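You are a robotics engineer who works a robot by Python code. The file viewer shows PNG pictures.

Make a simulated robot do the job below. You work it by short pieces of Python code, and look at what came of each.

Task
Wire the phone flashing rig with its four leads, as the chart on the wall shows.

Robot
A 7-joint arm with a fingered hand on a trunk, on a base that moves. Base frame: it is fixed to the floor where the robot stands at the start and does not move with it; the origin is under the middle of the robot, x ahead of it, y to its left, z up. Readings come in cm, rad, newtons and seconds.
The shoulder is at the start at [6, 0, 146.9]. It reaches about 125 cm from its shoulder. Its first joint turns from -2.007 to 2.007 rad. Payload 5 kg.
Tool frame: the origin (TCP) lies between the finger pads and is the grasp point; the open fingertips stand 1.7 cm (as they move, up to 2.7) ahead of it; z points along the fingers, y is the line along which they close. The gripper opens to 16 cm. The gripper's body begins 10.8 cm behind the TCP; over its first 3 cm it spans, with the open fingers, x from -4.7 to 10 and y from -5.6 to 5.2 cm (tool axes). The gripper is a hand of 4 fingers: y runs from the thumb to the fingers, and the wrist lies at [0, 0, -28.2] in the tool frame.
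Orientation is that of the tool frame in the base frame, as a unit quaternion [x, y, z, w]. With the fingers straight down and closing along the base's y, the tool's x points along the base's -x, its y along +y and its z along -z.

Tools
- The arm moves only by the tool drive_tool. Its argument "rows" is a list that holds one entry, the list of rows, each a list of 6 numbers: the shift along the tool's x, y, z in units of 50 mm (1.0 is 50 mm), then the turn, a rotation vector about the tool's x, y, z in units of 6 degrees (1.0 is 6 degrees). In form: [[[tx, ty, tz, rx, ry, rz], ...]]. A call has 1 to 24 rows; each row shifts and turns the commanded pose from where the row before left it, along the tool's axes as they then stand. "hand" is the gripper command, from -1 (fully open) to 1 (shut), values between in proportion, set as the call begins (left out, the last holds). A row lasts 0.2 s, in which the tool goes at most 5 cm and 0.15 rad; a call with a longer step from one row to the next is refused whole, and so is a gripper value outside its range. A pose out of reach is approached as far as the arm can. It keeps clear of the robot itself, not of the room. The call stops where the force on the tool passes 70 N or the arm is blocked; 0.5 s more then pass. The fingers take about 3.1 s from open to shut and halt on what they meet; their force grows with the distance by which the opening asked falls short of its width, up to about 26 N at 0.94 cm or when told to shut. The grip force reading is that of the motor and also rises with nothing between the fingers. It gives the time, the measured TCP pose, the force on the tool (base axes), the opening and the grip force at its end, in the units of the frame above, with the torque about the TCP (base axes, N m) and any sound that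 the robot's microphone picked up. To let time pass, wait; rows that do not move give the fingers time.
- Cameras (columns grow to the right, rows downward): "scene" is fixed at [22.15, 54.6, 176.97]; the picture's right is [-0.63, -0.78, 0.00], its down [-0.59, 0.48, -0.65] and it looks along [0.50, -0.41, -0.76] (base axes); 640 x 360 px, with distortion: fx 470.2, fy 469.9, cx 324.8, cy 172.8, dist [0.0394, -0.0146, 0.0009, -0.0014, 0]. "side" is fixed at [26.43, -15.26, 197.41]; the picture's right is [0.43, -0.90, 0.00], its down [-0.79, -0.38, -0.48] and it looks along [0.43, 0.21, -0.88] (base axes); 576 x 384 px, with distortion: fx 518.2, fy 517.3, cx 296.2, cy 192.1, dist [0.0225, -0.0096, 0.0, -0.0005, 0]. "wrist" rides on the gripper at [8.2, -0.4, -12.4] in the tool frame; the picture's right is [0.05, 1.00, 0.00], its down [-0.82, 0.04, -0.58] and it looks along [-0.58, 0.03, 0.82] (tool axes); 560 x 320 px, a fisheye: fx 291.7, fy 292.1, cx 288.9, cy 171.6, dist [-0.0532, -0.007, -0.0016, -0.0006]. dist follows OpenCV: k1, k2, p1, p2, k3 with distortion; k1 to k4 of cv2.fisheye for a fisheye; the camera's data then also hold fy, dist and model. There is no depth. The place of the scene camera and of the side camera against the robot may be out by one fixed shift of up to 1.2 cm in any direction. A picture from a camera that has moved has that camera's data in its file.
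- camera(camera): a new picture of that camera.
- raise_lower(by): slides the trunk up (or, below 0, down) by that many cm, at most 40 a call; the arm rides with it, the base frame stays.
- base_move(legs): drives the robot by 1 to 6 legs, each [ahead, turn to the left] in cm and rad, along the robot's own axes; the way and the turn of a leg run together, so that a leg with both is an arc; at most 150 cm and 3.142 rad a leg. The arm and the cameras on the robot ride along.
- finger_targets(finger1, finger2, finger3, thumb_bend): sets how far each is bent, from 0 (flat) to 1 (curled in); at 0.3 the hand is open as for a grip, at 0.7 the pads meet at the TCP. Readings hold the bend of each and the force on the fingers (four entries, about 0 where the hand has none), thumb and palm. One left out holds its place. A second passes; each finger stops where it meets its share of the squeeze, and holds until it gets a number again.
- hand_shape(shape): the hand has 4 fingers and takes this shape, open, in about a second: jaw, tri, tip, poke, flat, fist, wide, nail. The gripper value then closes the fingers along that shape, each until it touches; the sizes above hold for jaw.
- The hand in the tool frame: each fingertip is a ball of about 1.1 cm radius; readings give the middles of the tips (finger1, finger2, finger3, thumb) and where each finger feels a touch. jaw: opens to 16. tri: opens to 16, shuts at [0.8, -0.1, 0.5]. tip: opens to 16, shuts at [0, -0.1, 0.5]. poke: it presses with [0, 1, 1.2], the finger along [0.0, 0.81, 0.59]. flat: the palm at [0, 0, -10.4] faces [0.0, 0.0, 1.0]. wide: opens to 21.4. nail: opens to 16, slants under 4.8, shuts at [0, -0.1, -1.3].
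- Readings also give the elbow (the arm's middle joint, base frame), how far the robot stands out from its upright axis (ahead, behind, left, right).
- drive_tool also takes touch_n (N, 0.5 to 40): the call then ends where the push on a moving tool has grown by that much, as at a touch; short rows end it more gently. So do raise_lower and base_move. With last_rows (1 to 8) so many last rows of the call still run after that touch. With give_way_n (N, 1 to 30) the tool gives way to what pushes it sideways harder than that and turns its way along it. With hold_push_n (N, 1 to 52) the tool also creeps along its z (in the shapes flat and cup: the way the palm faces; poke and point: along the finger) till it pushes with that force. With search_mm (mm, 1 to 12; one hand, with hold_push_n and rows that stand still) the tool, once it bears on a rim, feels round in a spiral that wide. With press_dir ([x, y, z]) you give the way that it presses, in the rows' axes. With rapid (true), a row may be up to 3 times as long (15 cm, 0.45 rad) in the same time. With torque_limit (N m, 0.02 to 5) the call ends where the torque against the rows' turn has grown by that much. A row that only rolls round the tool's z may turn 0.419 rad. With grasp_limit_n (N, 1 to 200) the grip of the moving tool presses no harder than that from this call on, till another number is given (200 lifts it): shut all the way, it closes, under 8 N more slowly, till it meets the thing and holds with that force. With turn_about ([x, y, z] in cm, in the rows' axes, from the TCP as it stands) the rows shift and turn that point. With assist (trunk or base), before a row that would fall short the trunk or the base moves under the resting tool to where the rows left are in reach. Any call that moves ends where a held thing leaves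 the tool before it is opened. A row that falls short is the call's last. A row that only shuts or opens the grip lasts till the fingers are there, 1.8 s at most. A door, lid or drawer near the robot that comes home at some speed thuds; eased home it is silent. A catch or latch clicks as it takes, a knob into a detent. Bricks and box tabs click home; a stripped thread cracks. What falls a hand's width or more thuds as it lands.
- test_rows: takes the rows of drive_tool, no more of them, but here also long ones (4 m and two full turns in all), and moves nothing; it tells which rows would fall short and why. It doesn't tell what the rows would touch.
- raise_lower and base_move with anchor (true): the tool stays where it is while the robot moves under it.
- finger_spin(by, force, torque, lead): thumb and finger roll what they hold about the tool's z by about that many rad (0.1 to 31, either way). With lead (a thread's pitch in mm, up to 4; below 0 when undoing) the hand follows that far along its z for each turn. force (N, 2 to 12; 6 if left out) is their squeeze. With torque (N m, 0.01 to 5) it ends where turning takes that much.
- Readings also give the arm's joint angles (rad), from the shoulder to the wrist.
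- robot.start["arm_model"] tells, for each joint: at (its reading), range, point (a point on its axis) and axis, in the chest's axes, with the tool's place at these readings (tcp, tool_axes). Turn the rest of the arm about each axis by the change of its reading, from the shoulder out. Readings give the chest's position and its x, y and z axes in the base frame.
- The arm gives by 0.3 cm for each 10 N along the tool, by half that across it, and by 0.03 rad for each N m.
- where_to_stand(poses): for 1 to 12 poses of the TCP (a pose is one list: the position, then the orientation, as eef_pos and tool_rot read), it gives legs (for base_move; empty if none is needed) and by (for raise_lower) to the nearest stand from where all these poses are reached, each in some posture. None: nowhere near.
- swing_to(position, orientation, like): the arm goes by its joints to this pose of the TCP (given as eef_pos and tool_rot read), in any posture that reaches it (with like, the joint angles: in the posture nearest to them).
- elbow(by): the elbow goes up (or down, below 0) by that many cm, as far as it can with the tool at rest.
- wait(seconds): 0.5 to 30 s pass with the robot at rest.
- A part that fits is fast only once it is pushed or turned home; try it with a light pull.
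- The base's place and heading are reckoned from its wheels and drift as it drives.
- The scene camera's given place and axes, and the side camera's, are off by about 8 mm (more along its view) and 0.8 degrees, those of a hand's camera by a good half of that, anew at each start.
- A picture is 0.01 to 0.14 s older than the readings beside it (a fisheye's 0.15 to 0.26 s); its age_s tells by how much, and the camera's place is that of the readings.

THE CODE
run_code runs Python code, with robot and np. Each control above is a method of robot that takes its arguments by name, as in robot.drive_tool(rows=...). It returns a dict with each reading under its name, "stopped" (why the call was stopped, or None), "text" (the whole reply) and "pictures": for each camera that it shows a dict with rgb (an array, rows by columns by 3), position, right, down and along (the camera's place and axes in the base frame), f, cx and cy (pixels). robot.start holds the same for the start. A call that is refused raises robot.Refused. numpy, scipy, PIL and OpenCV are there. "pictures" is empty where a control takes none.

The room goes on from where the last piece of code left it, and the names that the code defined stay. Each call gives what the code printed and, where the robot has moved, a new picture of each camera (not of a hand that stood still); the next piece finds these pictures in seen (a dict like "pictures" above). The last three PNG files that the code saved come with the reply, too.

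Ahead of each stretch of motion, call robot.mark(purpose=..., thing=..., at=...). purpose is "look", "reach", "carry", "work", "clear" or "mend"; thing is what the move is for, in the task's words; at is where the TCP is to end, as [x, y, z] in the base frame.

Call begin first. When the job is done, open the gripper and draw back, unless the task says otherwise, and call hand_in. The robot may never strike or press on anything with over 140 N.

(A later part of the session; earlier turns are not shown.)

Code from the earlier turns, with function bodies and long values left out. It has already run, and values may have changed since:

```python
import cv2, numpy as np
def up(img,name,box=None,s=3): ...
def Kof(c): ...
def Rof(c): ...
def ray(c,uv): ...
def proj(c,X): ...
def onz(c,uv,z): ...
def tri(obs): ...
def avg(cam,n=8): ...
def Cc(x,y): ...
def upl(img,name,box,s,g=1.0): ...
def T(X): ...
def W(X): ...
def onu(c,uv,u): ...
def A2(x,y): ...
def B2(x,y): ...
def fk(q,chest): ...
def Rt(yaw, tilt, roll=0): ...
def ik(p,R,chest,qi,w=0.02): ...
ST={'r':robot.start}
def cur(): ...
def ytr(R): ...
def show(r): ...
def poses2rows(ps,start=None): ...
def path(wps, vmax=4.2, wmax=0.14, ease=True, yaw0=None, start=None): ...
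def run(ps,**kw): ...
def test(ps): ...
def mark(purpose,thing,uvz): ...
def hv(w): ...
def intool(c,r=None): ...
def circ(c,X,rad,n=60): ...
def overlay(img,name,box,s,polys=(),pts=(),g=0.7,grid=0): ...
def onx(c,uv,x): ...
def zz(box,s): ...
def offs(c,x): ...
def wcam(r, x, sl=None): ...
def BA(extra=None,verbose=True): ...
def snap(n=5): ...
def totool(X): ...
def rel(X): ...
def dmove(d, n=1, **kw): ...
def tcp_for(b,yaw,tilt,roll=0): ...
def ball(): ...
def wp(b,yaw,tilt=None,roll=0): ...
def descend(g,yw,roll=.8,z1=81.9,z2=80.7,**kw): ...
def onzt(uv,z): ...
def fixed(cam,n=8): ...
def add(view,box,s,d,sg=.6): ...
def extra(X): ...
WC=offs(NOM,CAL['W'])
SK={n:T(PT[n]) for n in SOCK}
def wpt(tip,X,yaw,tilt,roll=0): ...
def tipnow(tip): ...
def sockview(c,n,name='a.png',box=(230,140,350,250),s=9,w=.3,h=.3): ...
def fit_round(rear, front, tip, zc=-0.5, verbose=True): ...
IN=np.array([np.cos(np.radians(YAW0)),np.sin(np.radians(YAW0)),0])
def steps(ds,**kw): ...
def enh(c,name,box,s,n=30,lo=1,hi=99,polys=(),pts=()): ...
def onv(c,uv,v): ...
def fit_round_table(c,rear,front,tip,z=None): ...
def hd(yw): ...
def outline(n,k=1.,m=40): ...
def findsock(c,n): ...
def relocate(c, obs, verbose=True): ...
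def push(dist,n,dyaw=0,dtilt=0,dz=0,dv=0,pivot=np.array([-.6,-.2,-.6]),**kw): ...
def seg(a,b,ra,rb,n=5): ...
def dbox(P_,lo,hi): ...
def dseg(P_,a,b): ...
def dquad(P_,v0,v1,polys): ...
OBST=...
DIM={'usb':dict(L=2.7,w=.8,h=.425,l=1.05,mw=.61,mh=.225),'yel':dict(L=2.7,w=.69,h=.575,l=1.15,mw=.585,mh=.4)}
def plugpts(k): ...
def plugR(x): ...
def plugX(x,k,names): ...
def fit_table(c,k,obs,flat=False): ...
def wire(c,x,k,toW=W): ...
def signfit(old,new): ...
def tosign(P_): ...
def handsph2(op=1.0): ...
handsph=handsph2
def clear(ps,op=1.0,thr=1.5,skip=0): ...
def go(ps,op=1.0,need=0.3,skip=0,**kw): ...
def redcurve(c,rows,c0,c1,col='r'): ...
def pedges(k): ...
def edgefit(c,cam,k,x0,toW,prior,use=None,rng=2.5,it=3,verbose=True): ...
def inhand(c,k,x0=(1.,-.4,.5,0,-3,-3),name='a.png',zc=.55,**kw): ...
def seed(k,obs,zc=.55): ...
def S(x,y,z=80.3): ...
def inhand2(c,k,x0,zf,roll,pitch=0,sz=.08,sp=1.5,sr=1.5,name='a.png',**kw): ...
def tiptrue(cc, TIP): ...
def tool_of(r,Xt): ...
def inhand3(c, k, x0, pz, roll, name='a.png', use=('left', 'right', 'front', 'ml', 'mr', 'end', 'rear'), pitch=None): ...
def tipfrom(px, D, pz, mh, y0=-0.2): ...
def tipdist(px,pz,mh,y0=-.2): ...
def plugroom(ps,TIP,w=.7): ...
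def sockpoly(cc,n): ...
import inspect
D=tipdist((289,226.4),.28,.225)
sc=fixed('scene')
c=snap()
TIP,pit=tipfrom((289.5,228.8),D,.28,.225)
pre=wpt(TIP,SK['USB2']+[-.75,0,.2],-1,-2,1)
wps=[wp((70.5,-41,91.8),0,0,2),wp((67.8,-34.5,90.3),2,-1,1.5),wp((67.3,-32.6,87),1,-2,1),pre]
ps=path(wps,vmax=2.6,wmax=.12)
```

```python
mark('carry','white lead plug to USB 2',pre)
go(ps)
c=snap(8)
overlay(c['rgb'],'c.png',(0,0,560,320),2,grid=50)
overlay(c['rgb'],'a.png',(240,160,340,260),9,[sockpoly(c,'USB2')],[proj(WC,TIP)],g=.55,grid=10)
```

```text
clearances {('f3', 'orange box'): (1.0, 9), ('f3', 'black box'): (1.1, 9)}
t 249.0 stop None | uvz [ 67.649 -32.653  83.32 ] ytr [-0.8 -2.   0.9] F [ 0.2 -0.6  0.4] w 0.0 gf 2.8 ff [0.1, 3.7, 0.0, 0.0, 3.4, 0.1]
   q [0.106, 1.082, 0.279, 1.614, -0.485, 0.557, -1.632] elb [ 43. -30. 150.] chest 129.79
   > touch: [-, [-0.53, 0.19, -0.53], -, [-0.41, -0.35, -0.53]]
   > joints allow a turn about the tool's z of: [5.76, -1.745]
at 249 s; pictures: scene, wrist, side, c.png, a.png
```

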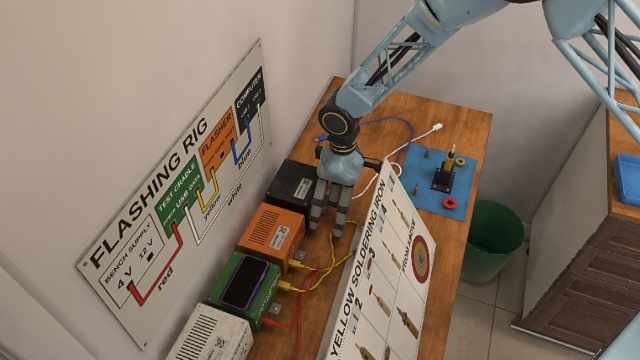

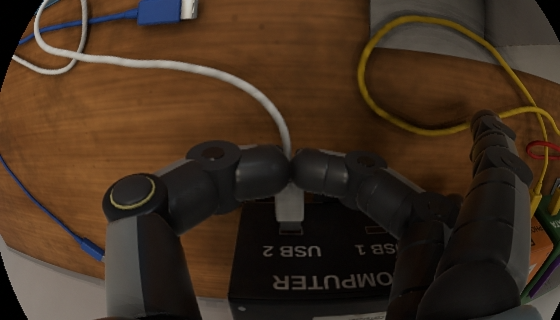

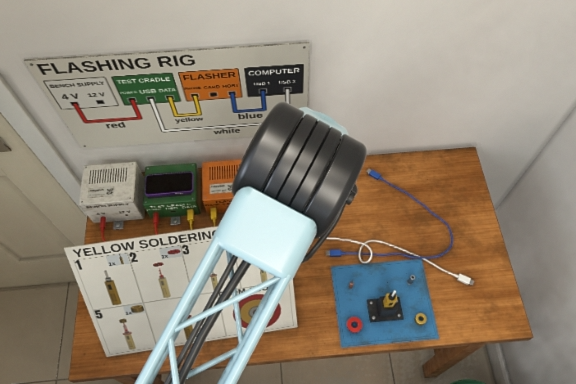

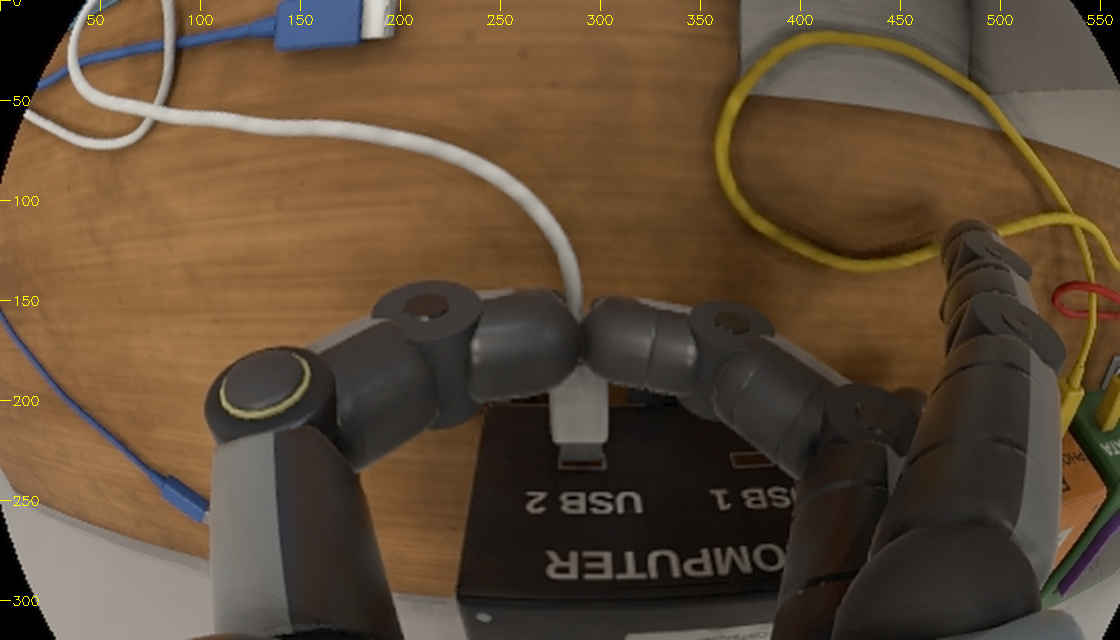

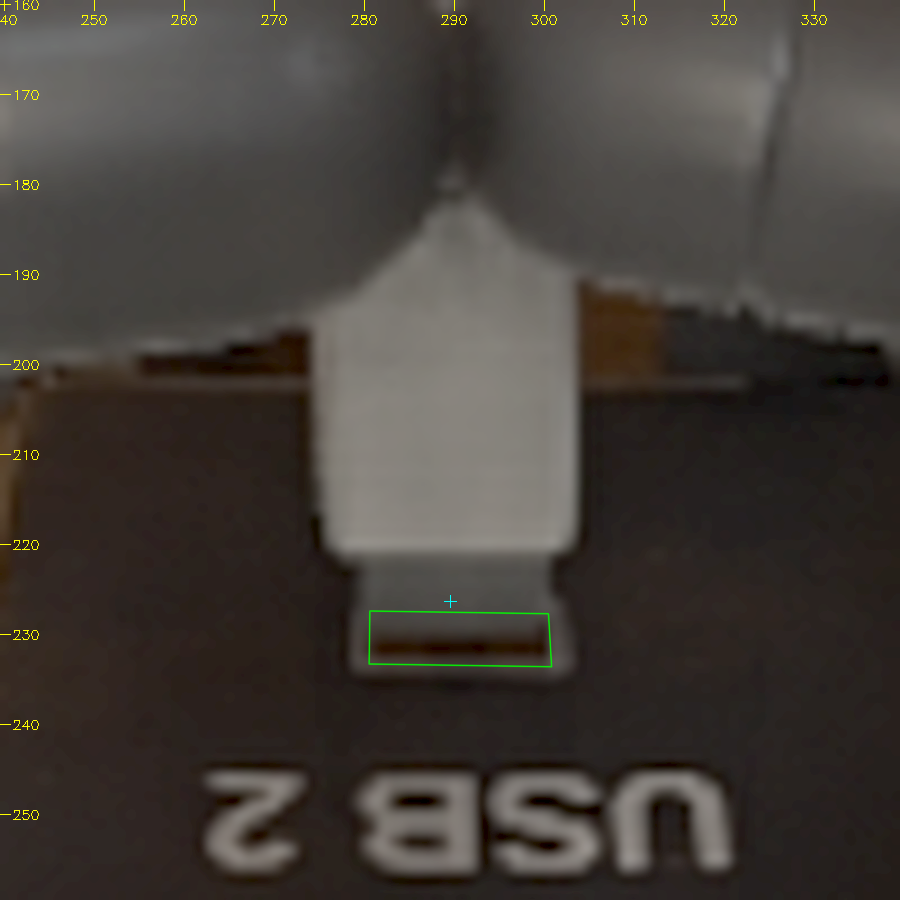

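```python
c=snap(20)
for n in('USB2','USB1'): print(n,findsock(c,n),proj(c,W(SK[n])))
enh('wrist','a.png',(270,210,310,245),24,n=30)
enh('wrist','b.png',(355,215,395,245),24,n=30,polys=[sockpoly(c,'USB1')])
```

```text
USB2 (array([290.339, 229.78 ]), np.float64(0.4976270083430565)) [290.604 230.487]
USB1 (array([375.619, 229.284]), np.float64(0.5693149665158872)) [375.451 229.694]
at 249 s; pictures: a.png, b.png
```

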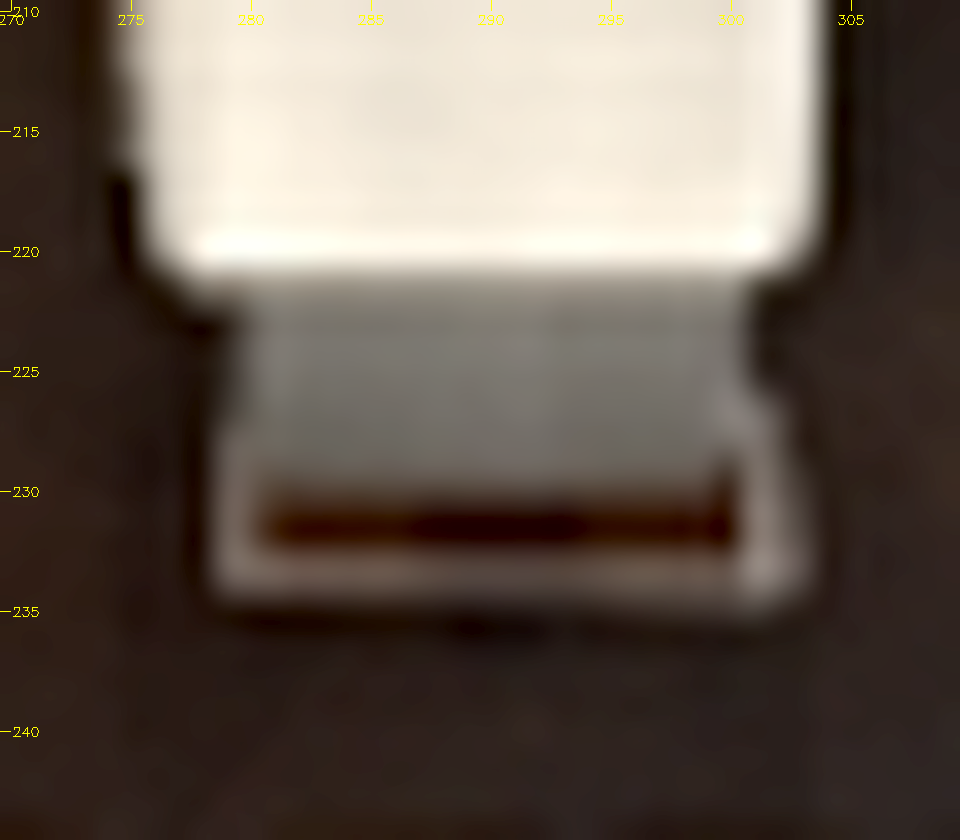

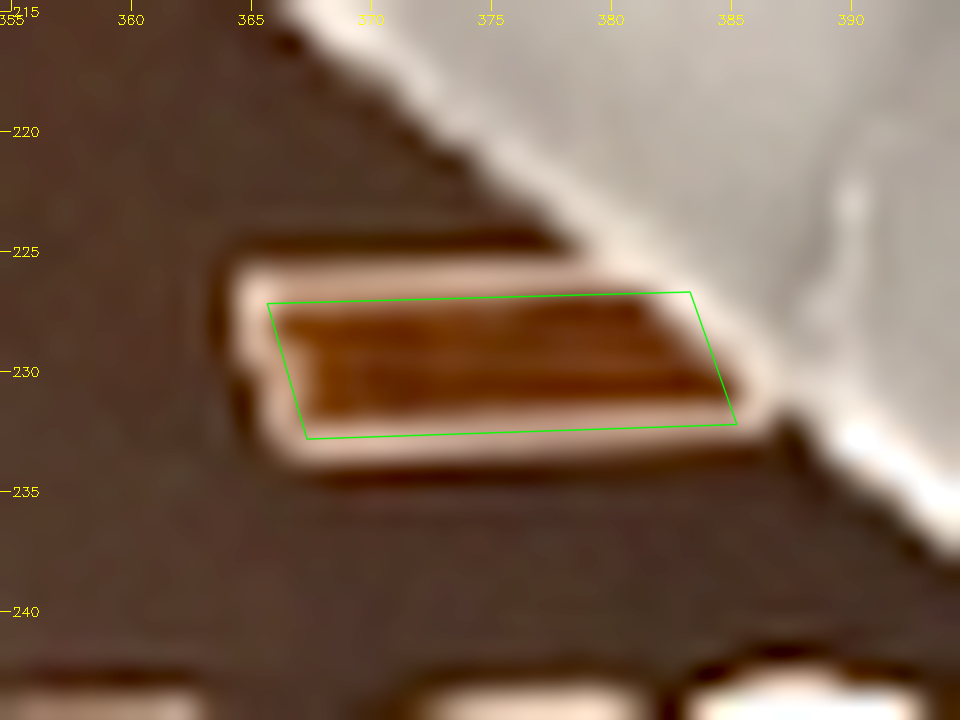

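```python
TIP,pit=tipfrom((289.9,229.9),D,.28,.225);print(TIP,pit)
sh,cc=relocate(c,{n:findsock(c,n)[0] for n in('USB2','USB1')})
print(tiptrue(cc,TIP)-SK['USB2'], tipnow(TIP)-SK['USB2'])
# plug yaw in the hand from its body edges
for px in [(274.3,196),(275.6,219),(303.9,192),(303.6,219)]:
    print(px,onzt(px,-.28-.42-.1).round(2))
y=ytr(cur()[1]);print(y)
ax=cur()[1]@(TIP-np.array([0,-.2,-.28]));ax=T(ax);print('plug yaw,pitch',np.degrees(np.arctan2(ax[1],ax[0])),np.degrees(np.arcsin(ax[2]/np.linalg.norm(ax))))
```

```text
[-4.748  0.246 -0.605] 3.89453578807274
shift [ 0.06   0.016 -0.018 -0.02  -0.044  0.033] res [[0.1, 0.1], [-0.1, -0.1]]
[-0.666 -0.065  0.463] [-0.733 -0.078  0.475]
(274.3, 196) [-2.14 -0.74 -0.8 ]
(275.6, 219) [-3.88 -0.63 -0.8 ]
(303.9, 192) [-1.77  0.85 -0.8 ]
(303.6, 219) [-3.8  1.  -0.8]
[-0.819 -2.016  0.892]
plug yaw,pitch 4.509276766018917 1.9701118889712874
at 249 s; pictures: none, as the robot has not moved
```

```python
def align(n,off,yaw,tilt,roll,cc,nrow=2,**kw):
    d=SK[n]+np.array(off)-tiptrue(cc,TIP)
    tgt=wpt(TIP,tipnow(TIP)+d,yaw,tilt,roll)
    ps=path([tgt],vmax=max(.15,np.linalg.norm(np.array(tgt[:3])-T(cur()[0]))/nrow+.01),wmax=.04,ease=False)
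    return go(ps,need=.1,**kw)
mark('work','white lead plug into USB 2',SK['USB2']+[-4,0,0])
align('USB2',[-.38,0,.13],-2.3,-3.5,1,cc,touch_n=5)
c=snap(20)
sh,cc=relocate(c,{n:findsock(c,n)[0] for n in('USB2','USB1')})
print(tiptrue(cc,TIP)-SK['USB2'], tipnow(TIP)-SK['USB2'])
enh('wrist','a.png',(270,210,310,245),24,n=30,polys=[sockpoly(cc,'USB2')])
```

```text
clearances {('f3', 'orange box'): (0.4, 1), ('f3', 'black box'): (0.4, 1)}
t 250.1 stop None | uvz [ 67.916 -32.556  83.   ] ytr [-2.5 -3.4  1. ] F [ 0.3 -0.5 -0.7] w 0.0 gf 3.2 ff [0.0, 3.8, 0.0, 0.0, 3.4, 0.1]
   q [0.094, 1.094, 0.274, 1.59, -0.471, 0.588, -1.611] elb [ 43. -29. 149.] chest 129.79
   > touch: [-, [-0.54, 0.22, -0.52], -, [-0.39, -0.34, -0.46]]
   > joints allow a turn about the tool's z of: [5.76, -1.745]
shift [-0.109  0.071  0.084 -0.053 -0.01   0.204] res [[-0.2, 0.3], [0.2, -0.3]]
[-0.568 -0.017  0.118] [-0.453 -0.12   0.039]
at 250 s; pictures: scene, wrist, side, a.png
```

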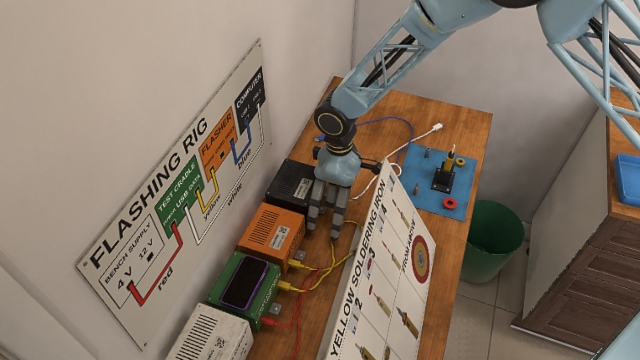

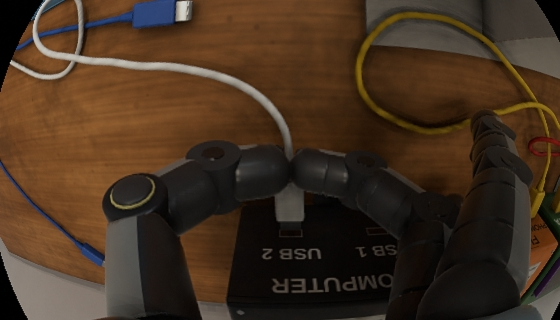

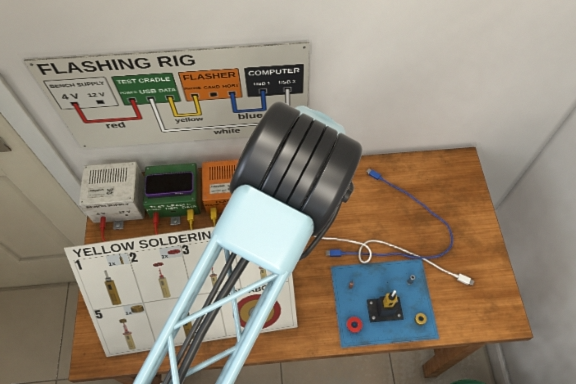

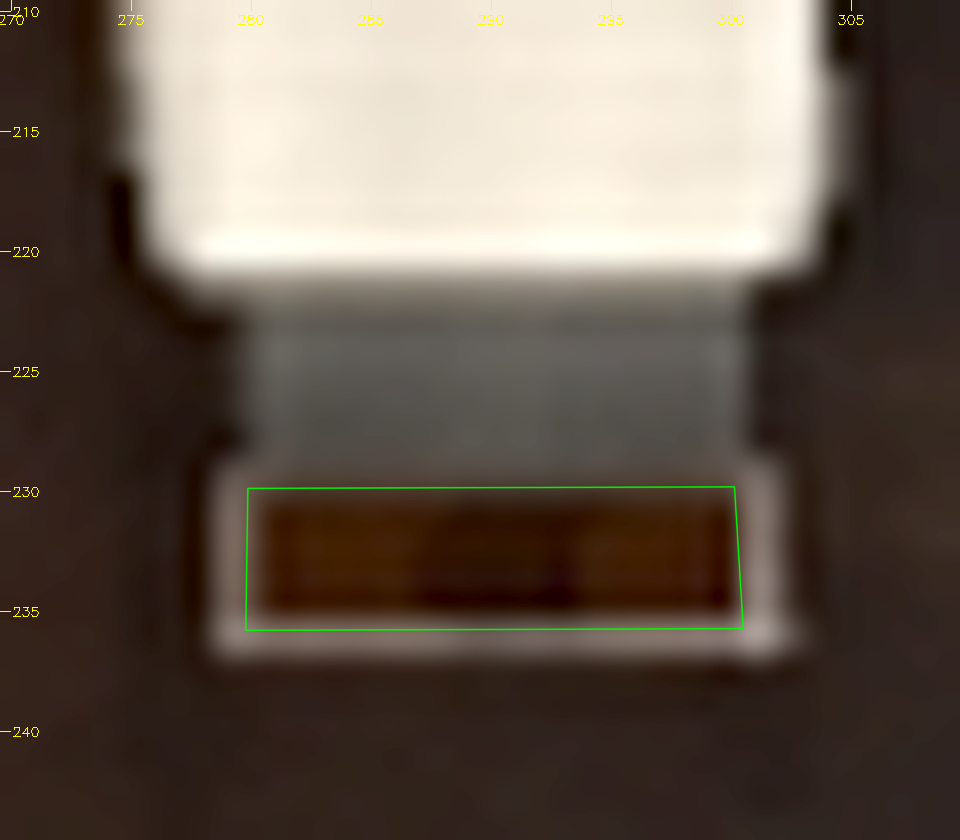

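```python
def feed(du,dz,dyaw,dv=None,**kw):
    p,R=cur();y=ytr(R);t0=tipnow(TIP);ps=[]
    dv=[0]*len(du) if dv is None else dv
    for a,b,e,g in zip(du,dz,dyaw,dv):
        R2=Rt(y[0]+e,y[1],y[2]);ps.append((W(t0+IN*a+np.array([0,g,b]))-R2@TIP,R2))
    print(clear(ps));return run(ps,**kw)
feed([.15,.29,.41,.53,.65,.77,.88],[.02,0,-.04,-.09,-.12,-.12,-.12],[.3,.6,.9,1.2,1.6,2.1,2.6],touch_n=5)
c=snap(20)
sh,cc=relocate(c,{n:findsock(c,n)[0] for n in('USB1',)})
print(tiptrue(cc,TIP)-SK['USB2'], tipnow(TIP)-SK['USB2'])
enh('wrist','a.png',(265,195,315,245),18,n=30,polys=[sockpoly(cc,'USB2')])
```

```text
clearances {('f3', 'orange box'): (0.0, 5), ('f3', 'black box'): (-0.1, 5)}
-0.1
t 252.2 stop stopped in row 7: the force on the tool changed by as much as was asked; the commanded pose now lies on the row's line, as far along as the tool got | uvz [ 68.633 -32.561  82.82 ] ytr [-0.4 -3.1  1.1] F [-3.1 -0.1  0.5] w 0.0 gf 4.9 ff [0.1, 5.5, 2.1, 0.1, 5.8, 0.0]
   q [0.099, 1.105, 0.286, 1.569, -0.483, 0.6, -1.646] elb [ 44. -30. 148.] chest 129.79
   > touch: [-, [-0.48, 0.22, -0.35], [-4.08, 7.5, -5.64], [-0.51, -0.3, -0.37]]
   > joints allow a turn about the tool's z of: [5.76, -1.745]
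   > stopped in row 7: the force on the tool changed by as much as was asked; the commanded pose now lies on the row's line, as far along as the tool got
shift [ 0.055 -0.022  0.039  0.027 -0.049 -0.03 ] res [[-0.0, 0.0]]
[ 0.325  0.023 -0.068] [ 0.257  0.052 -0.118]
at 252 s; pictures: scene, wrist, side, a.png
```

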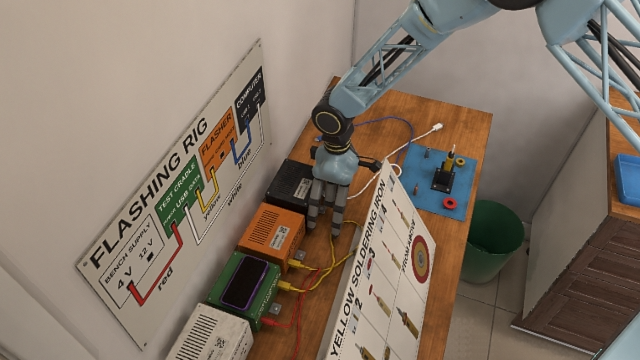

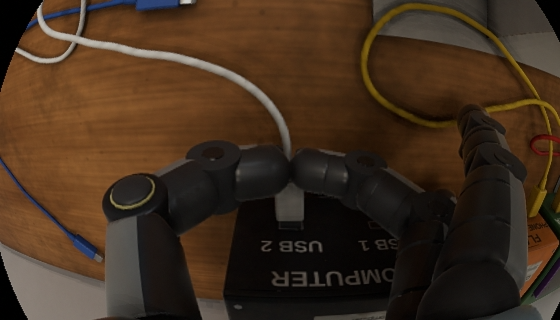

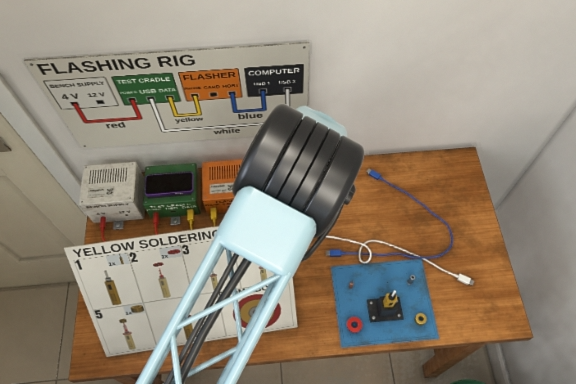

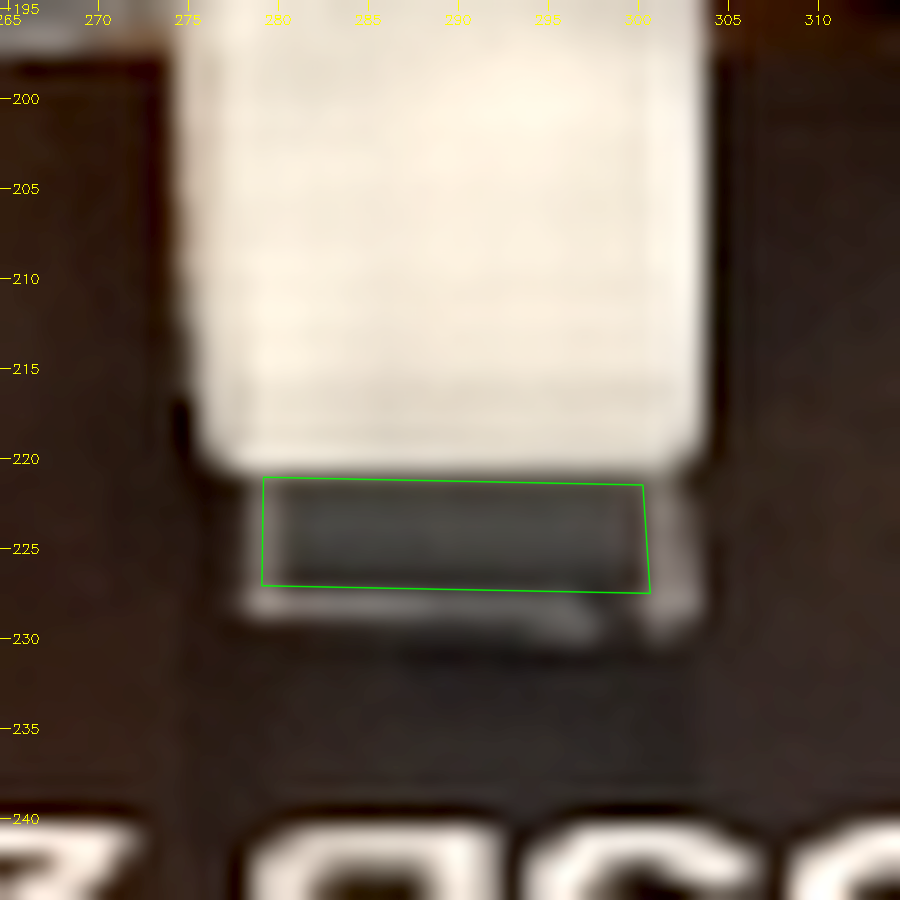

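```python
def pushps(dist,n,dyaw=0,dtilt=0,dz=0,dv=0,pivot=np.array([-.6,-.2,-.6]),e=.7):
    p,R=cur();y=ytr(R);c0=p+R@pivot;ps=[]
    for i in range(1,n+1):
        f=i/n;g=f**e;R2=Rt(y[0]+dyaw*g,y[1]+dtilt*g,y[2]);ps.append((c0+W(IN*dist*f+np.array([0,dv*f,dz*f]))-R2@pivot,R2))
    return ps
def rowclear(ps,op=1.0):
    H=handsph(op);out=[]
    for p,R in ps:
        m=(9,)
        for h,L in H.items():
            P_=T(p+np.array([l[0] for l in L])@R.T);rad=np.array([l[1] for l in L])
            for o,f in OBST.items():
                d=float((f(P_)-rad).min())
                if d<m[0]: m=(round(d,2),h,o)
        out.append(m)
    return out
print(rowclear([cur()]))
for dy,dt in((6.5,0),(6.5,4),(7,6),(8,5)):
    print(dy,dt,rowclear(pushps(1.5,11,dy,dt,dv=.25))[::2])
```

```text
[(0.03, 'f3', 'black box')]
6.5 0 [(0.09, 'f3', 'black box'), (0.04, 'f3', 'black box'), (-0.06, 'f3', 'black box'), (-0.17, 'f3', 'black box'), (-0.3, 'f3', 'black box'), (-0.44, 'f3', 'black box')]
6.5 4 [(0.15, 'f3', 'black box'), (0.17, 'f3', 'black box'), (0.14, 'f3', 'black box'), (0.07, 'f3', 'black box'), (-0.0, 'f3', 'black box'), (-0.1, 'f3', 'black box')]
7 6 [(0.2, 'f3', 'black box'), (0.27, 'f3', 'black box'), (0.28, 'f3', 'black box'), (0.26, 'f3', 'black box'), (0.22, 'f3', 'black box'), (0.16, 'f3', 'black box')]
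8 5 [(0.21, 'f3', 'black box'), (0.3, 'f3', 'black box'), (0.32, 'f3', 'black box'), (0.31, 'f3', 'black box'), (0.28, 'f3', 'black box'), (0.23, 'f3', 'black box')]
at 252 s; pictures: none, as the robot has not moved
```

```python
r=run(pushps(1.5,11,7,5,dv=.25),touch_n=13)
print(tipnow(TIP)-SK['USB2'],ball())
enh('wrist','a.png',(255,165,325,245),12,n=20)
```

```text
t 255.0 stop stopped in row 11: the force on the tool changed by as much as was asked; the commanded pose now lies on the row's line, as far along as the tool got | uvz [ 69.398 -32.584  82.65 ] ytr [5.7 1.2 0.9] F [-5.4 -1.1  2.1] w 0.0 gf 5.2 ff [0.1, 6.4, 0.0, 0.1, 10.7, 0.1]
   q [0.126, 1.098, 0.307, 1.607, -0.531, 0.51, -1.712] elb [ 42. -30. 149.] chest 129.79
   > touch: [-, [-0.28, 0.04, -0.51], -, [-0.79, -0.8, -0.65]]
   > joints allow a turn about the tool's z of: [5.934, -1.745]
   > heard: snap
   > stopped in row 11: the force on the tool changed by as much as was asked; the commanded pose now lies on the row's line, as far along as the tool got
[0.936 0.52  0.068] [ 69.384 -32.707  83.948]
at 255 s; pictures: scene, wrist, side, a.png
```

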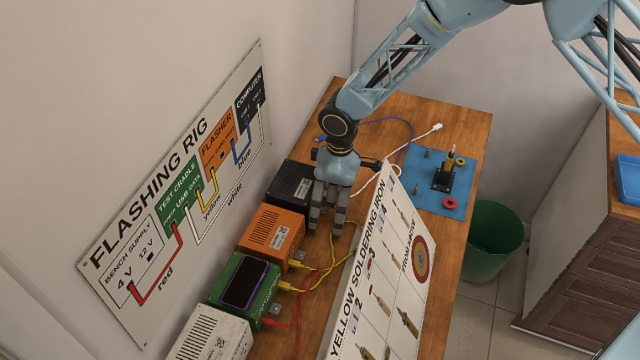

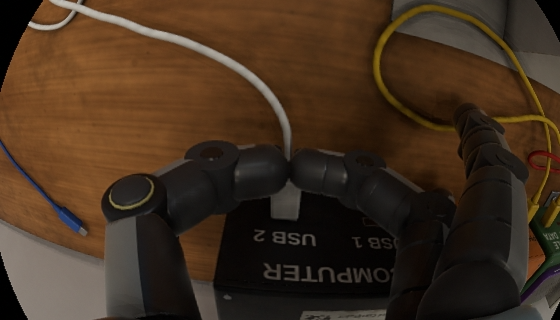

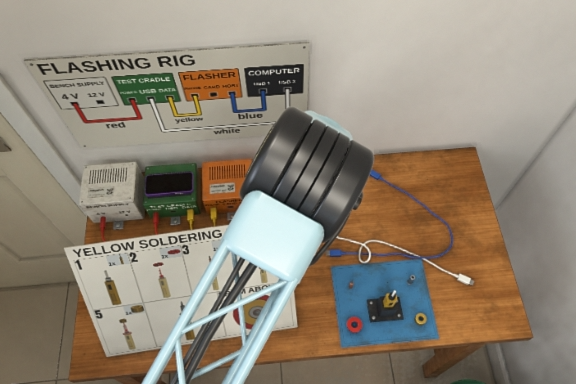

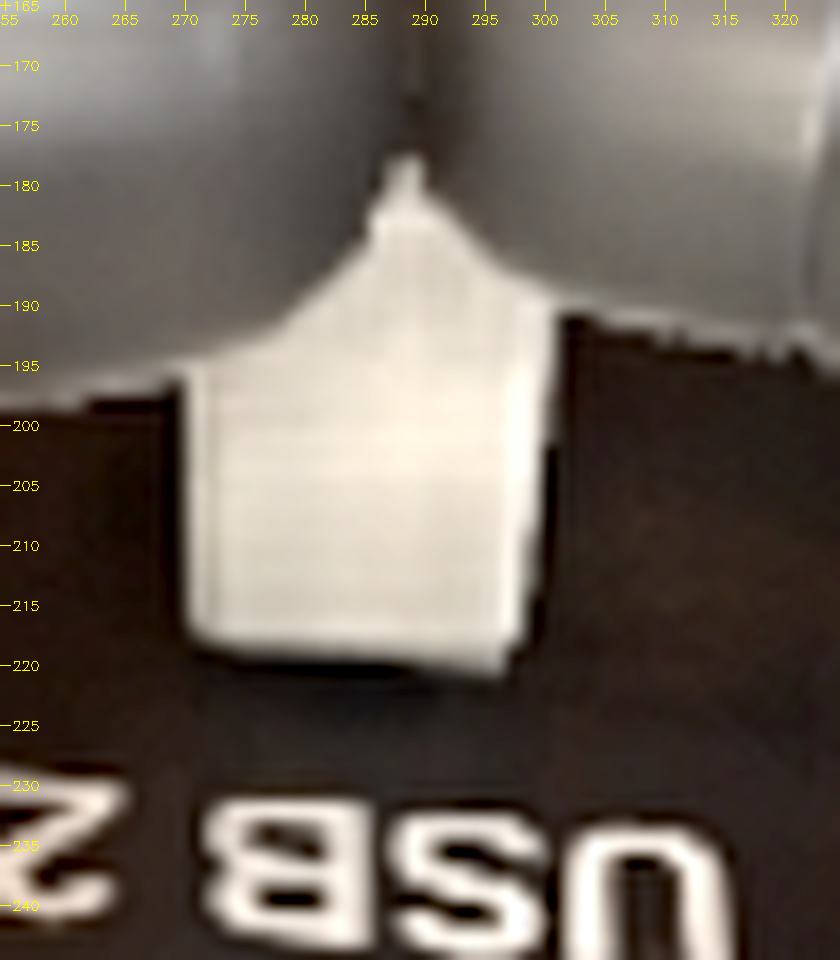

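```python
mark('work','light pull on the white plug in USB 2',ball()+[-.7,0,-1.3])
r=steps([[-.2,0,0],[-.2,0,0],[-.15,0,0],[-.15,0,0],[0,0,0],[0,0,0]])
print(ball())
enh('wrist','a.png',(255,165,325,245),12,n=20)
```

```text
t 256.6 stop None | uvz [ 68.923 -32.443  82.73 ] ytr [6.  1.1 0.8] F [ 2.9 -0.3 -0.7] w 0.0 gf 5.6 ff [0.1, 2.5, 0.0, 0.0, 3.6, 0.1]
   q [0.127, 1.091, 0.305, 1.625, -0.536, 0.501, -1.714] elb [ 43. -30. 149.] chest 129.79
   > mean force: [2.24, 1.42, -0.4]
   > touch: [-, [-0.53, 0.07, -0.43], -, [-0.64, -0.37, -0.3]]
   > joints allow a turn about the tool's z of: [5.934, -1.745]
[ 68.911 -32.564  84.028]
at 257 s; pictures: scene, wrist, side, a.png
```

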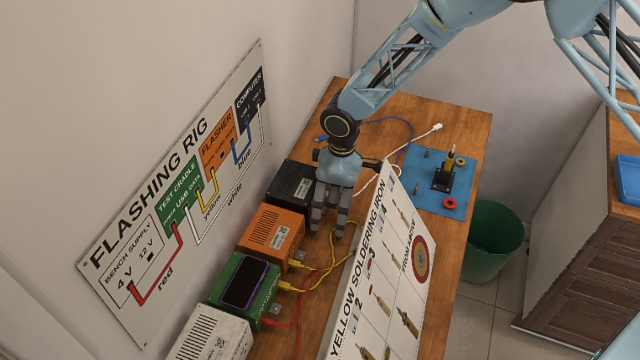

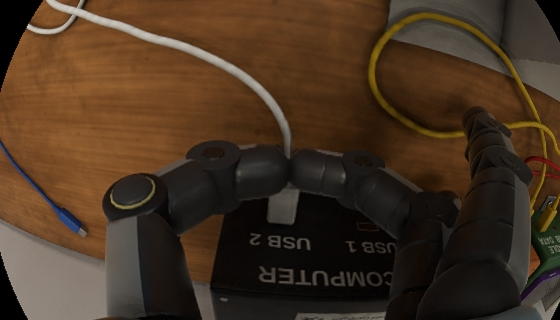

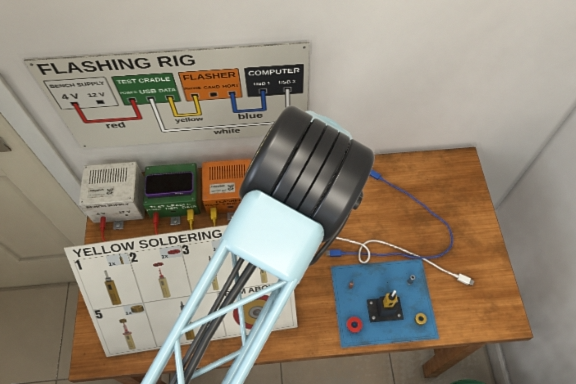

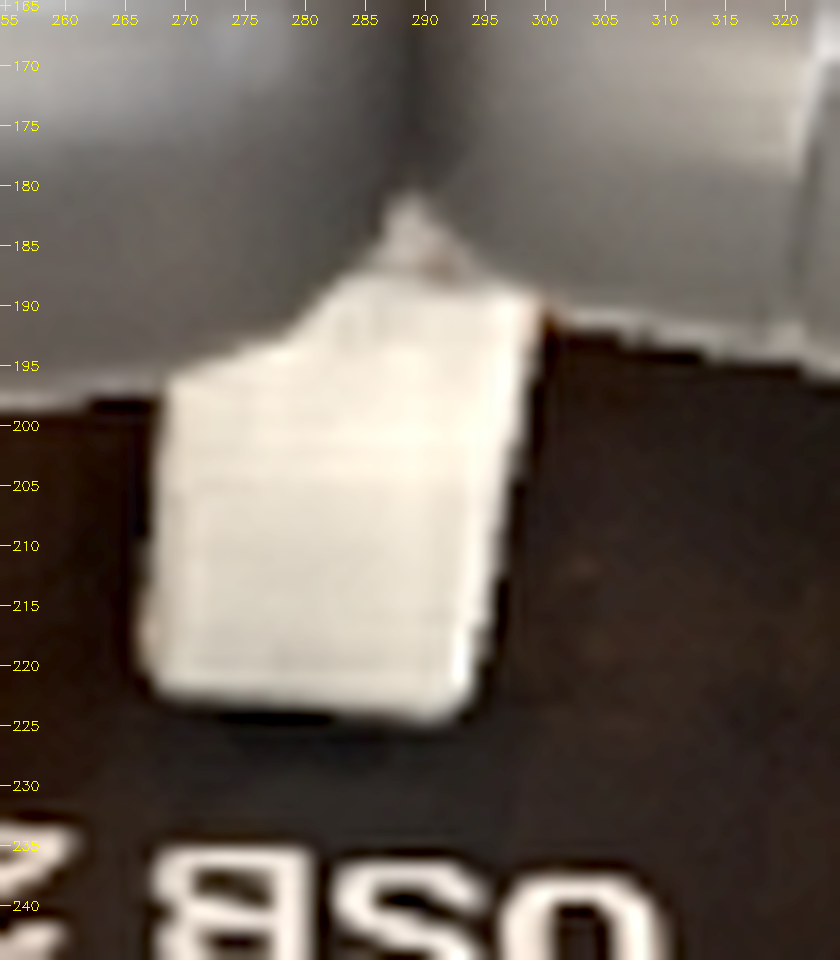

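```python
print(ST['r']['text'])
H=handsph(1.0)
for h,L in H.items(): print(h,[(np.round(l[0],1).tolist(),l[1]) for l in L][::2])
s=fixed('side',16)
overlay(s['rgb'],'a.png',(320,160,500,300),6,grid=10)
```

```text
t: 256.6
eef_pos: [75.84, 7.16, 82.73]
tool_rot: [-0.314, 0.949, 0.01, 0.007]
contact_force: [2.7, 1.2, -0.7]
mean force: [2.24, 1.42, -0.4]
torque: [-0.04, 0.04, -0.04]
grip_width: 0.0
finger_force: 5.6
shape: nail
bend: [0.21, 0.75, 0.21, 0.85]
finger forces: [0.1, 2.5, 0.0, 0.0, 3.6, 0.1]
fingertips: [[3.01, 10.21, 0.11], [0.01, 0.85, -1.18], [-2.99, 10.38, 0.05], [-0.07, -1.27, -1.34]]
touch: [-, [-0.53, 0.07, -0.43], -, [-0.64, -0.37, -0.3]]
joint angles: [0.127, 1.091, 0.305, 1.625, -0.536, 0.501, -1.714]
elbow: [52.09, -4.32, 149.17]
joints allow a turn about the tool's z of: [5.934, -1.745]
trunk travel left (down, up): [-65.3, 33.7]
robot x, y, heading: [0.2, 0.26, -0.003]
stands out: [82.4, 31.0, 35.0, 35.0]
chest position: [0.11, 0.1, 129.79]
chest axes: [[1.0, 0.0, -0.0003], [0.0, 1.0, -0.0001], [0.0003, 0.0001, 1.0]]
f2 [([0.0, 2.0, -1.2], np.float64(0.9)), ([0.0, 4.6, -2.0], np.float64(1.1)), ([0.0, 5.2, -3.1], np.float64(1.1500000000000001)), ([0.0, 6.5, -5.1], np.float64(1.25)), ([0.0, 5.7, -6.5], np.float64(1.2625)), ([0.0, 4.8, -9.3], np.float64(1.2875))]
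th [([0.0, -2.4, -1.4], np.float64(1.17)), ([0.0, -4.7, -2.0], np.float64(1.3)), ([0.0, -5.4, -3.0], np.float64(1.3666666666666667)), ([0.0, -6.9, -5.0], np.float64(1.5)), ([0.0, -6.0, -6.4], np.float64(1.55)), ([0.0, -4.3, -9.1], np.float64(1.65))]
f1 [([3.0, 12.4, -1.5], np.float64(0.95)), ([3.0, 10.6, -3.5], np.float64(1.0277777777777777)), ([3.0, 8.8, -5.6], np.float64(1.1055555555555556)), ([3.0, 7.0, -7.6], np.float64(1.1833333333333333)), ([3.0, 5.2, -9.7], np.float64(1.261111111111111)), ([2.4, 13.6, -1.2], 0.15)]
f3 [([-3.0, 12.4, -1.5], np.float64(0.95)), ([-3.0, 10.6, -3.5], np.float64(1.0277777777777777)), ([-3.0, 8.8, -5.6], np.float64(1.1055555555555556)), ([-3.0, 7.0, -7.6], np.float64(1.1833333333333333)), ([-3.0, 5.2, -9.7], np.float64(1.261111111111111)), ([-3.6, 13.6, -1.2], 0.15)]
palm [([-2.6, -3.0, -12.8], 2.4), ([-2.6, 0.0, -12.8], 2.4), ([-2.6, 2.8, -12.8], 2.4), ([0.0, -3.0, -12.8], 2.4), ([0.0, 0.0, -12.8], 2.4), ([0.0, 2.8, -12.8], 2.4), ([2.6, -3.0, -12.8], 2.4), ([2.6, 0.0, -12.8], 2.4), ([2.6, 2.8, -12.8], 2.4), ([-5.6, 0.0, -13.5], 1.6)]
cam [([8.3, -0.4, -13.0], 2.3)]
wrist [([0.0, 0.0, -18.0], np.float64(3.3)), ([0.0, 0.0, -24.0], np.float64(4.2))]
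at 257 s; pictures: a.png
```

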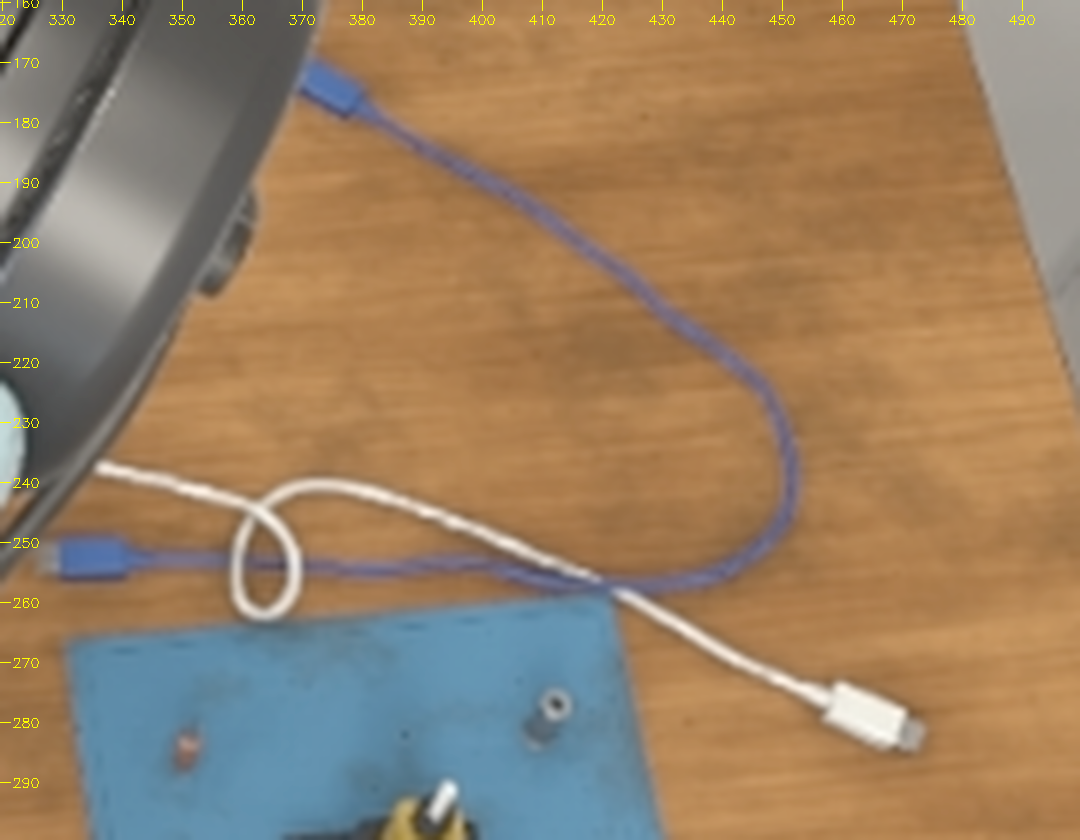

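```python
overlay(s['rgb'],'a.png',(320,238,360,268),24,grid=5)
A_=T(onz(s,(340.6,252.6),80.8));B_=T(onz(s,(329.4,252.4),80.8));print(A_,B_,np.degrees(np.arctan2(*(B_-A_)[1::-1])))
for nm,px in dict(cord1=(359,253.4),cord2=(369,253.8),curl=(364,262),copper=(350.3,287),w=(337,237.5)).items(): print(nm,T(onz(s,px,80.4)))
import inspect
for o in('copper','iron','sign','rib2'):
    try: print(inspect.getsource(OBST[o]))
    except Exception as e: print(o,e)
def boxd(c,h):
    c=np.array(c,float);h=np.array(h,float)
    def f(P_):
        q=np.abs(P_-c)-h;return np.linalg.norm(np.maximum(q,0),axis=1)+np.minimum(q.max(1),0)
    return f
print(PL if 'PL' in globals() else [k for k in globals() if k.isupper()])
```

```text
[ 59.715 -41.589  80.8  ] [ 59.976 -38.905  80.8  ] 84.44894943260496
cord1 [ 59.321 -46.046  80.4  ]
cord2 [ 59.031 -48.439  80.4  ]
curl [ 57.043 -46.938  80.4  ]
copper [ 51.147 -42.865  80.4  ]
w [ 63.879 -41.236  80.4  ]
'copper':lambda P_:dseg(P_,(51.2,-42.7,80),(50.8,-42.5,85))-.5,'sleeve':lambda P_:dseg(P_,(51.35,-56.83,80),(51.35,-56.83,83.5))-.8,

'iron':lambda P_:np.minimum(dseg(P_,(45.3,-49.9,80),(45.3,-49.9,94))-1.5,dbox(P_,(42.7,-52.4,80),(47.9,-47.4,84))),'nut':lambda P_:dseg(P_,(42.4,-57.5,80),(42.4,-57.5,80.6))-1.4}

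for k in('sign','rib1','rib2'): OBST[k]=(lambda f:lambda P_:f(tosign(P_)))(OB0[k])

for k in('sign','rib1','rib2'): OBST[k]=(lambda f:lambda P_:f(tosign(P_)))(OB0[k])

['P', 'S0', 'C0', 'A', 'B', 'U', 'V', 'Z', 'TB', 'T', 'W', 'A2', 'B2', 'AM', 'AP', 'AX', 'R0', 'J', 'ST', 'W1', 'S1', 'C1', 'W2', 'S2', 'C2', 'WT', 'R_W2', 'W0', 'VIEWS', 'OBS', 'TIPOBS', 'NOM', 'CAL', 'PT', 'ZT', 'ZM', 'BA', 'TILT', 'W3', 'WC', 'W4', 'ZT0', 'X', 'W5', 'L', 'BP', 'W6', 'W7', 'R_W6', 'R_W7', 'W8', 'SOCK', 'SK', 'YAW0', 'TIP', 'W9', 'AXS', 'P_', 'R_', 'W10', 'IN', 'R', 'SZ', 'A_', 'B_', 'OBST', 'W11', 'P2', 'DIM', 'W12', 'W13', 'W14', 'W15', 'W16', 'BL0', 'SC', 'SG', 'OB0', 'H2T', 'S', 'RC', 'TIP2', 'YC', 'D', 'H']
at 257 s; pictures: a.png
```

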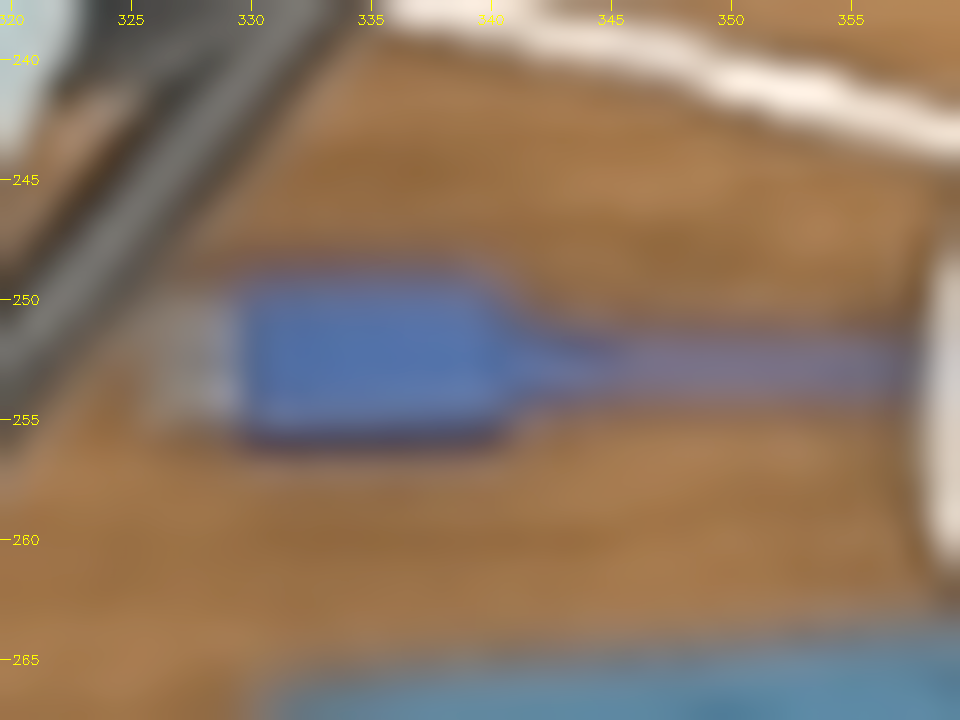

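```python
print(DIM)
def addplug(n,L=2.7,hw=.8,hh=.43):
    c0=SK[n]
    OBST['plug '+n]=(lambda c0:lambda P_:np.minimum(dbox(P_,(c0[0]-L,c0[1]-hw,c0[2]-hh),(c0[0],c0[1]+hw,c0[2]+hh)),dseg(P_,(c0[0]-L,c0[1],c0[2]),(c0[0]-L-1.5,c0[1],c0[2]))-.33))(c0.copy())
addplug('USB2');addplug('PHONE',2.7,.75,.45);addplug('DATA',2.7,.75,.45);addplug('POWER',2.7,.55,.55);addplug('4V',2.7,.55,.55)
def allclear(pose,op=1.0,thr=1.2):
    p,R=pose;out={}
    for h,L in handsph(op).items():
        P_=T(p+np.array([l[0] for l in L])@R.T);rad=np.array([l[1] for l in L])
        for o,f in list(OBST.items())+[('table',lambda P_:P_[:,2]-80.0)]:
            d=float((f(P_)-rad).min())
            if d<thr: out[(h,o)]=round(d,2)
    return out
def pose(w): return (W(w[:3]),Rt(*w[3:]))
for yaw in(85,88,91):
    for roll in(0,3,5): print(yaw,roll,allclear(pose(wp((59.6,-42.6,81.6),yaw,0,roll)),1.2))
T0=np.array([-4.75,.1,-.45])
for n in('USB1','HOST','USB'):
    for roll in(0,2,4,6):
        print(n,roll,allclear(pose(wpt(T0,SK[n]+[-.1,0,0],-1,-2,roll)),.5,.7),'|',allclear(pose(wpt(T0,SK[n]+[1.05,.5,0.2],6,1,roll)),.5,.7))
```

```text
{'usb': {'L': 2.7, 'w': 0.8, 'h': 0.425, 'l': 1.05, 'mw': 0.61, 'mh': 0.225}, 'yel': {'L': 2.7, 'w': 0.69, 'h': 0.575, 'l': 1.15, 'mw': 0.585, 'mh': 0.4}}
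85 0 {('f2', 'copper'): 0.45, ('f2', 'table'): 0.6, ('th', 'table'): 0.53, ('f1', 'copper'): 0.9, ('f1', 'table'): 0.85, ('f3', 'table'): 0.85}
85 3 {('f2', 'copper'): 0.72, ('f2', 'table'): 0.72, ('th', 'table'): 0.4, ('f1', 'copper'): 0.95}
85 5 {('f2', 'copper'): 0.93, ('f2', 'table'): 0.8, ('th', 'table'): 0.31, ('f1', 'copper'): 0.98}
88 0 {('f2', 'copper'): 0.38, ('f2', 'table'): 0.6, ('th', 'table'): 0.53, ('f1', 'table'): 0.85, ('f3', 'table'): 0.85}
88 3 {('f2', 'copper'): 0.66, ('f2', 'table'): 0.72, ('th', 'table'): 0.4}
88 5 {('f2', 'copper'): 0.88, ('f2', 'table'): 0.8, ('th', 'table'): 0.31}
91 0 {('f2', 'copper'): 0.38, ('f2', 'table'): 0.6, ('th', 'table'): 0.53, ('f1', 'iron'): 0.61, ('f1', 'table'): 0.85, ('f3', 'table'): 0.85}
91 3 {('f2', 'copper'): 0.67, ('f2', 'table'): 0.72, ('th', 'table'): 0.4, ('f1', 'iron'): 0.62}
91 5 {('f2', 'copper'): 0.88, ('f2', 'table'): 0.8, ('th', 'table'): 0.31, ('f1', 'iron'): 0.63}
USB1 0 {('f3', 'orange box'): 0.31} | {('th', 'plug USB2'): 0.23, ('f3', 'orange box'): 0.54}
USB1 2 {('th', 'plug USB2'): 0.61, ('f3', 'orange box'): 0.32} | {('th', 'plug USB2'): 0.08, ('f3', 'orange box'): 0.54}
USB1 4 {('th', 'plug USB2'): 0.46, ('f3', 'orange box'): 0.37} | {('th', 'plug USB2'): -0.06, ('f3', 'orange box'): 0.59}
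USB1 6 {('th', 'plug USB2'): 0.33, ('f3', 'orange box'): 0.38} | {('th', 'plug USB2'): -0.2, ('f3', 'orange box'): 0.62}
HOST 0 {('f3', 'green box'): 0.44, ('f3', 'orange box'): 0.41, ('f3', 'plug DATA'): 0.18} | {('f3', 'orange box'): 0.64, ('f3', 'plug DATA'): 0.09}
HOST 2 {('f3', 'green box'): 0.44, ('f3', 'orange box'): 0.42, ('f3', 'plug DATA'): 0.51} | {('f3', 'orange box'): 0.64, ('f3', 'plug DATA'): 0.46}
HOST 4 {('f3', 'green box'): 0.44, ('f3', 'orange box'): 0.47} | {('f3', 'orange box'): 0.68}
HOST 6 {('f3', 'green box'): 0.44, ('f3', 'orange box'): 0.48} | {}
USB 0 {('f2', 'plug POWER'): 0.41, ('th', 'plug DATA'): 0.29, ('f3', 'white box'): 0.2} | {('f2', 'plug POWER'): 0.31, ('th', 'plug DATA'): 0.02, ('f3', 'white box'): 0.31}
USB 2 {('f2', 'plug POWER'): 0.55, ('th', 'plug DATA'): 0.15, ('f3', 'white box'): 0.21} | {('f2', 'plug POWER'): 0.45, ('th', 'plug DATA'): -0.08, ('f3', 'white box'): 0.3}
USB 4 {('f2', 'plug POWER'): 0.69, ('th', 'plug DATA'): 0.02, ('f3', 'white box'): 0.25} | {('f2', 'plug POWER'): 0.6, ('th', 'plug DATA'): -0.19, ('f3', 'white box'): 0.28}
USB 6 {('th', 'plug DATA'): -0.12, ('f3', 'white box'): 0.27} | {('th', 'plug DATA'): -0.34, ('f3', 'white box'): 0.28}
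at 257 s; pictures: none, as the robot has not moved
```

```python
b=ball()
wps=[wp(b+[-.5,0,3.2],6,0,1),wp((66.5,-39,90.8),14,0,1),wp((65,-45,90.8),45,0,2),wp((61,-44,89),76,0,2.5),wp((59.8,-42.7,86.2),85,0,2.5)]
ps=path(wps,vmax=3.4,wmax=.13)
print(len(ps));clear(ps,1.7,thr=3);test(ps)
test(ps[::3]+[ps[-1],pose(wp((59.6,-42.6,81.5),87,0,2.5))])
```

```text
14
clearances {('f2', 'plug USB2'): (1.7, 0), ('th', 'black box'): (2.7, 0), ('th', 'plug USB2'): (1.7, 0), ('f3', 'orange box'): (1.3, 0), ('f3', 'black box'): (1.2, 0), ('f2', 'copper'): (2.7, 13)}
14 rows
every row is in reach
fingertips at the last pose, as now bent (base frame): [[65.0, -13.7, 85.2], [72.2, -6.9, 86.2], [62.4, -8.3, 85.4], [74.1, -6.0, 86.3]]
7 rows
every row is in reach
fingertips at the last pose, as now bent (base frame): [[65.1, -14.0, 80.6], [72.0, -6.9, 81.5], [62.2, -8.7, 80.7], [73.9, -5.9, 81.6]]
at 257 s; pictures: scene, wrist, side
```

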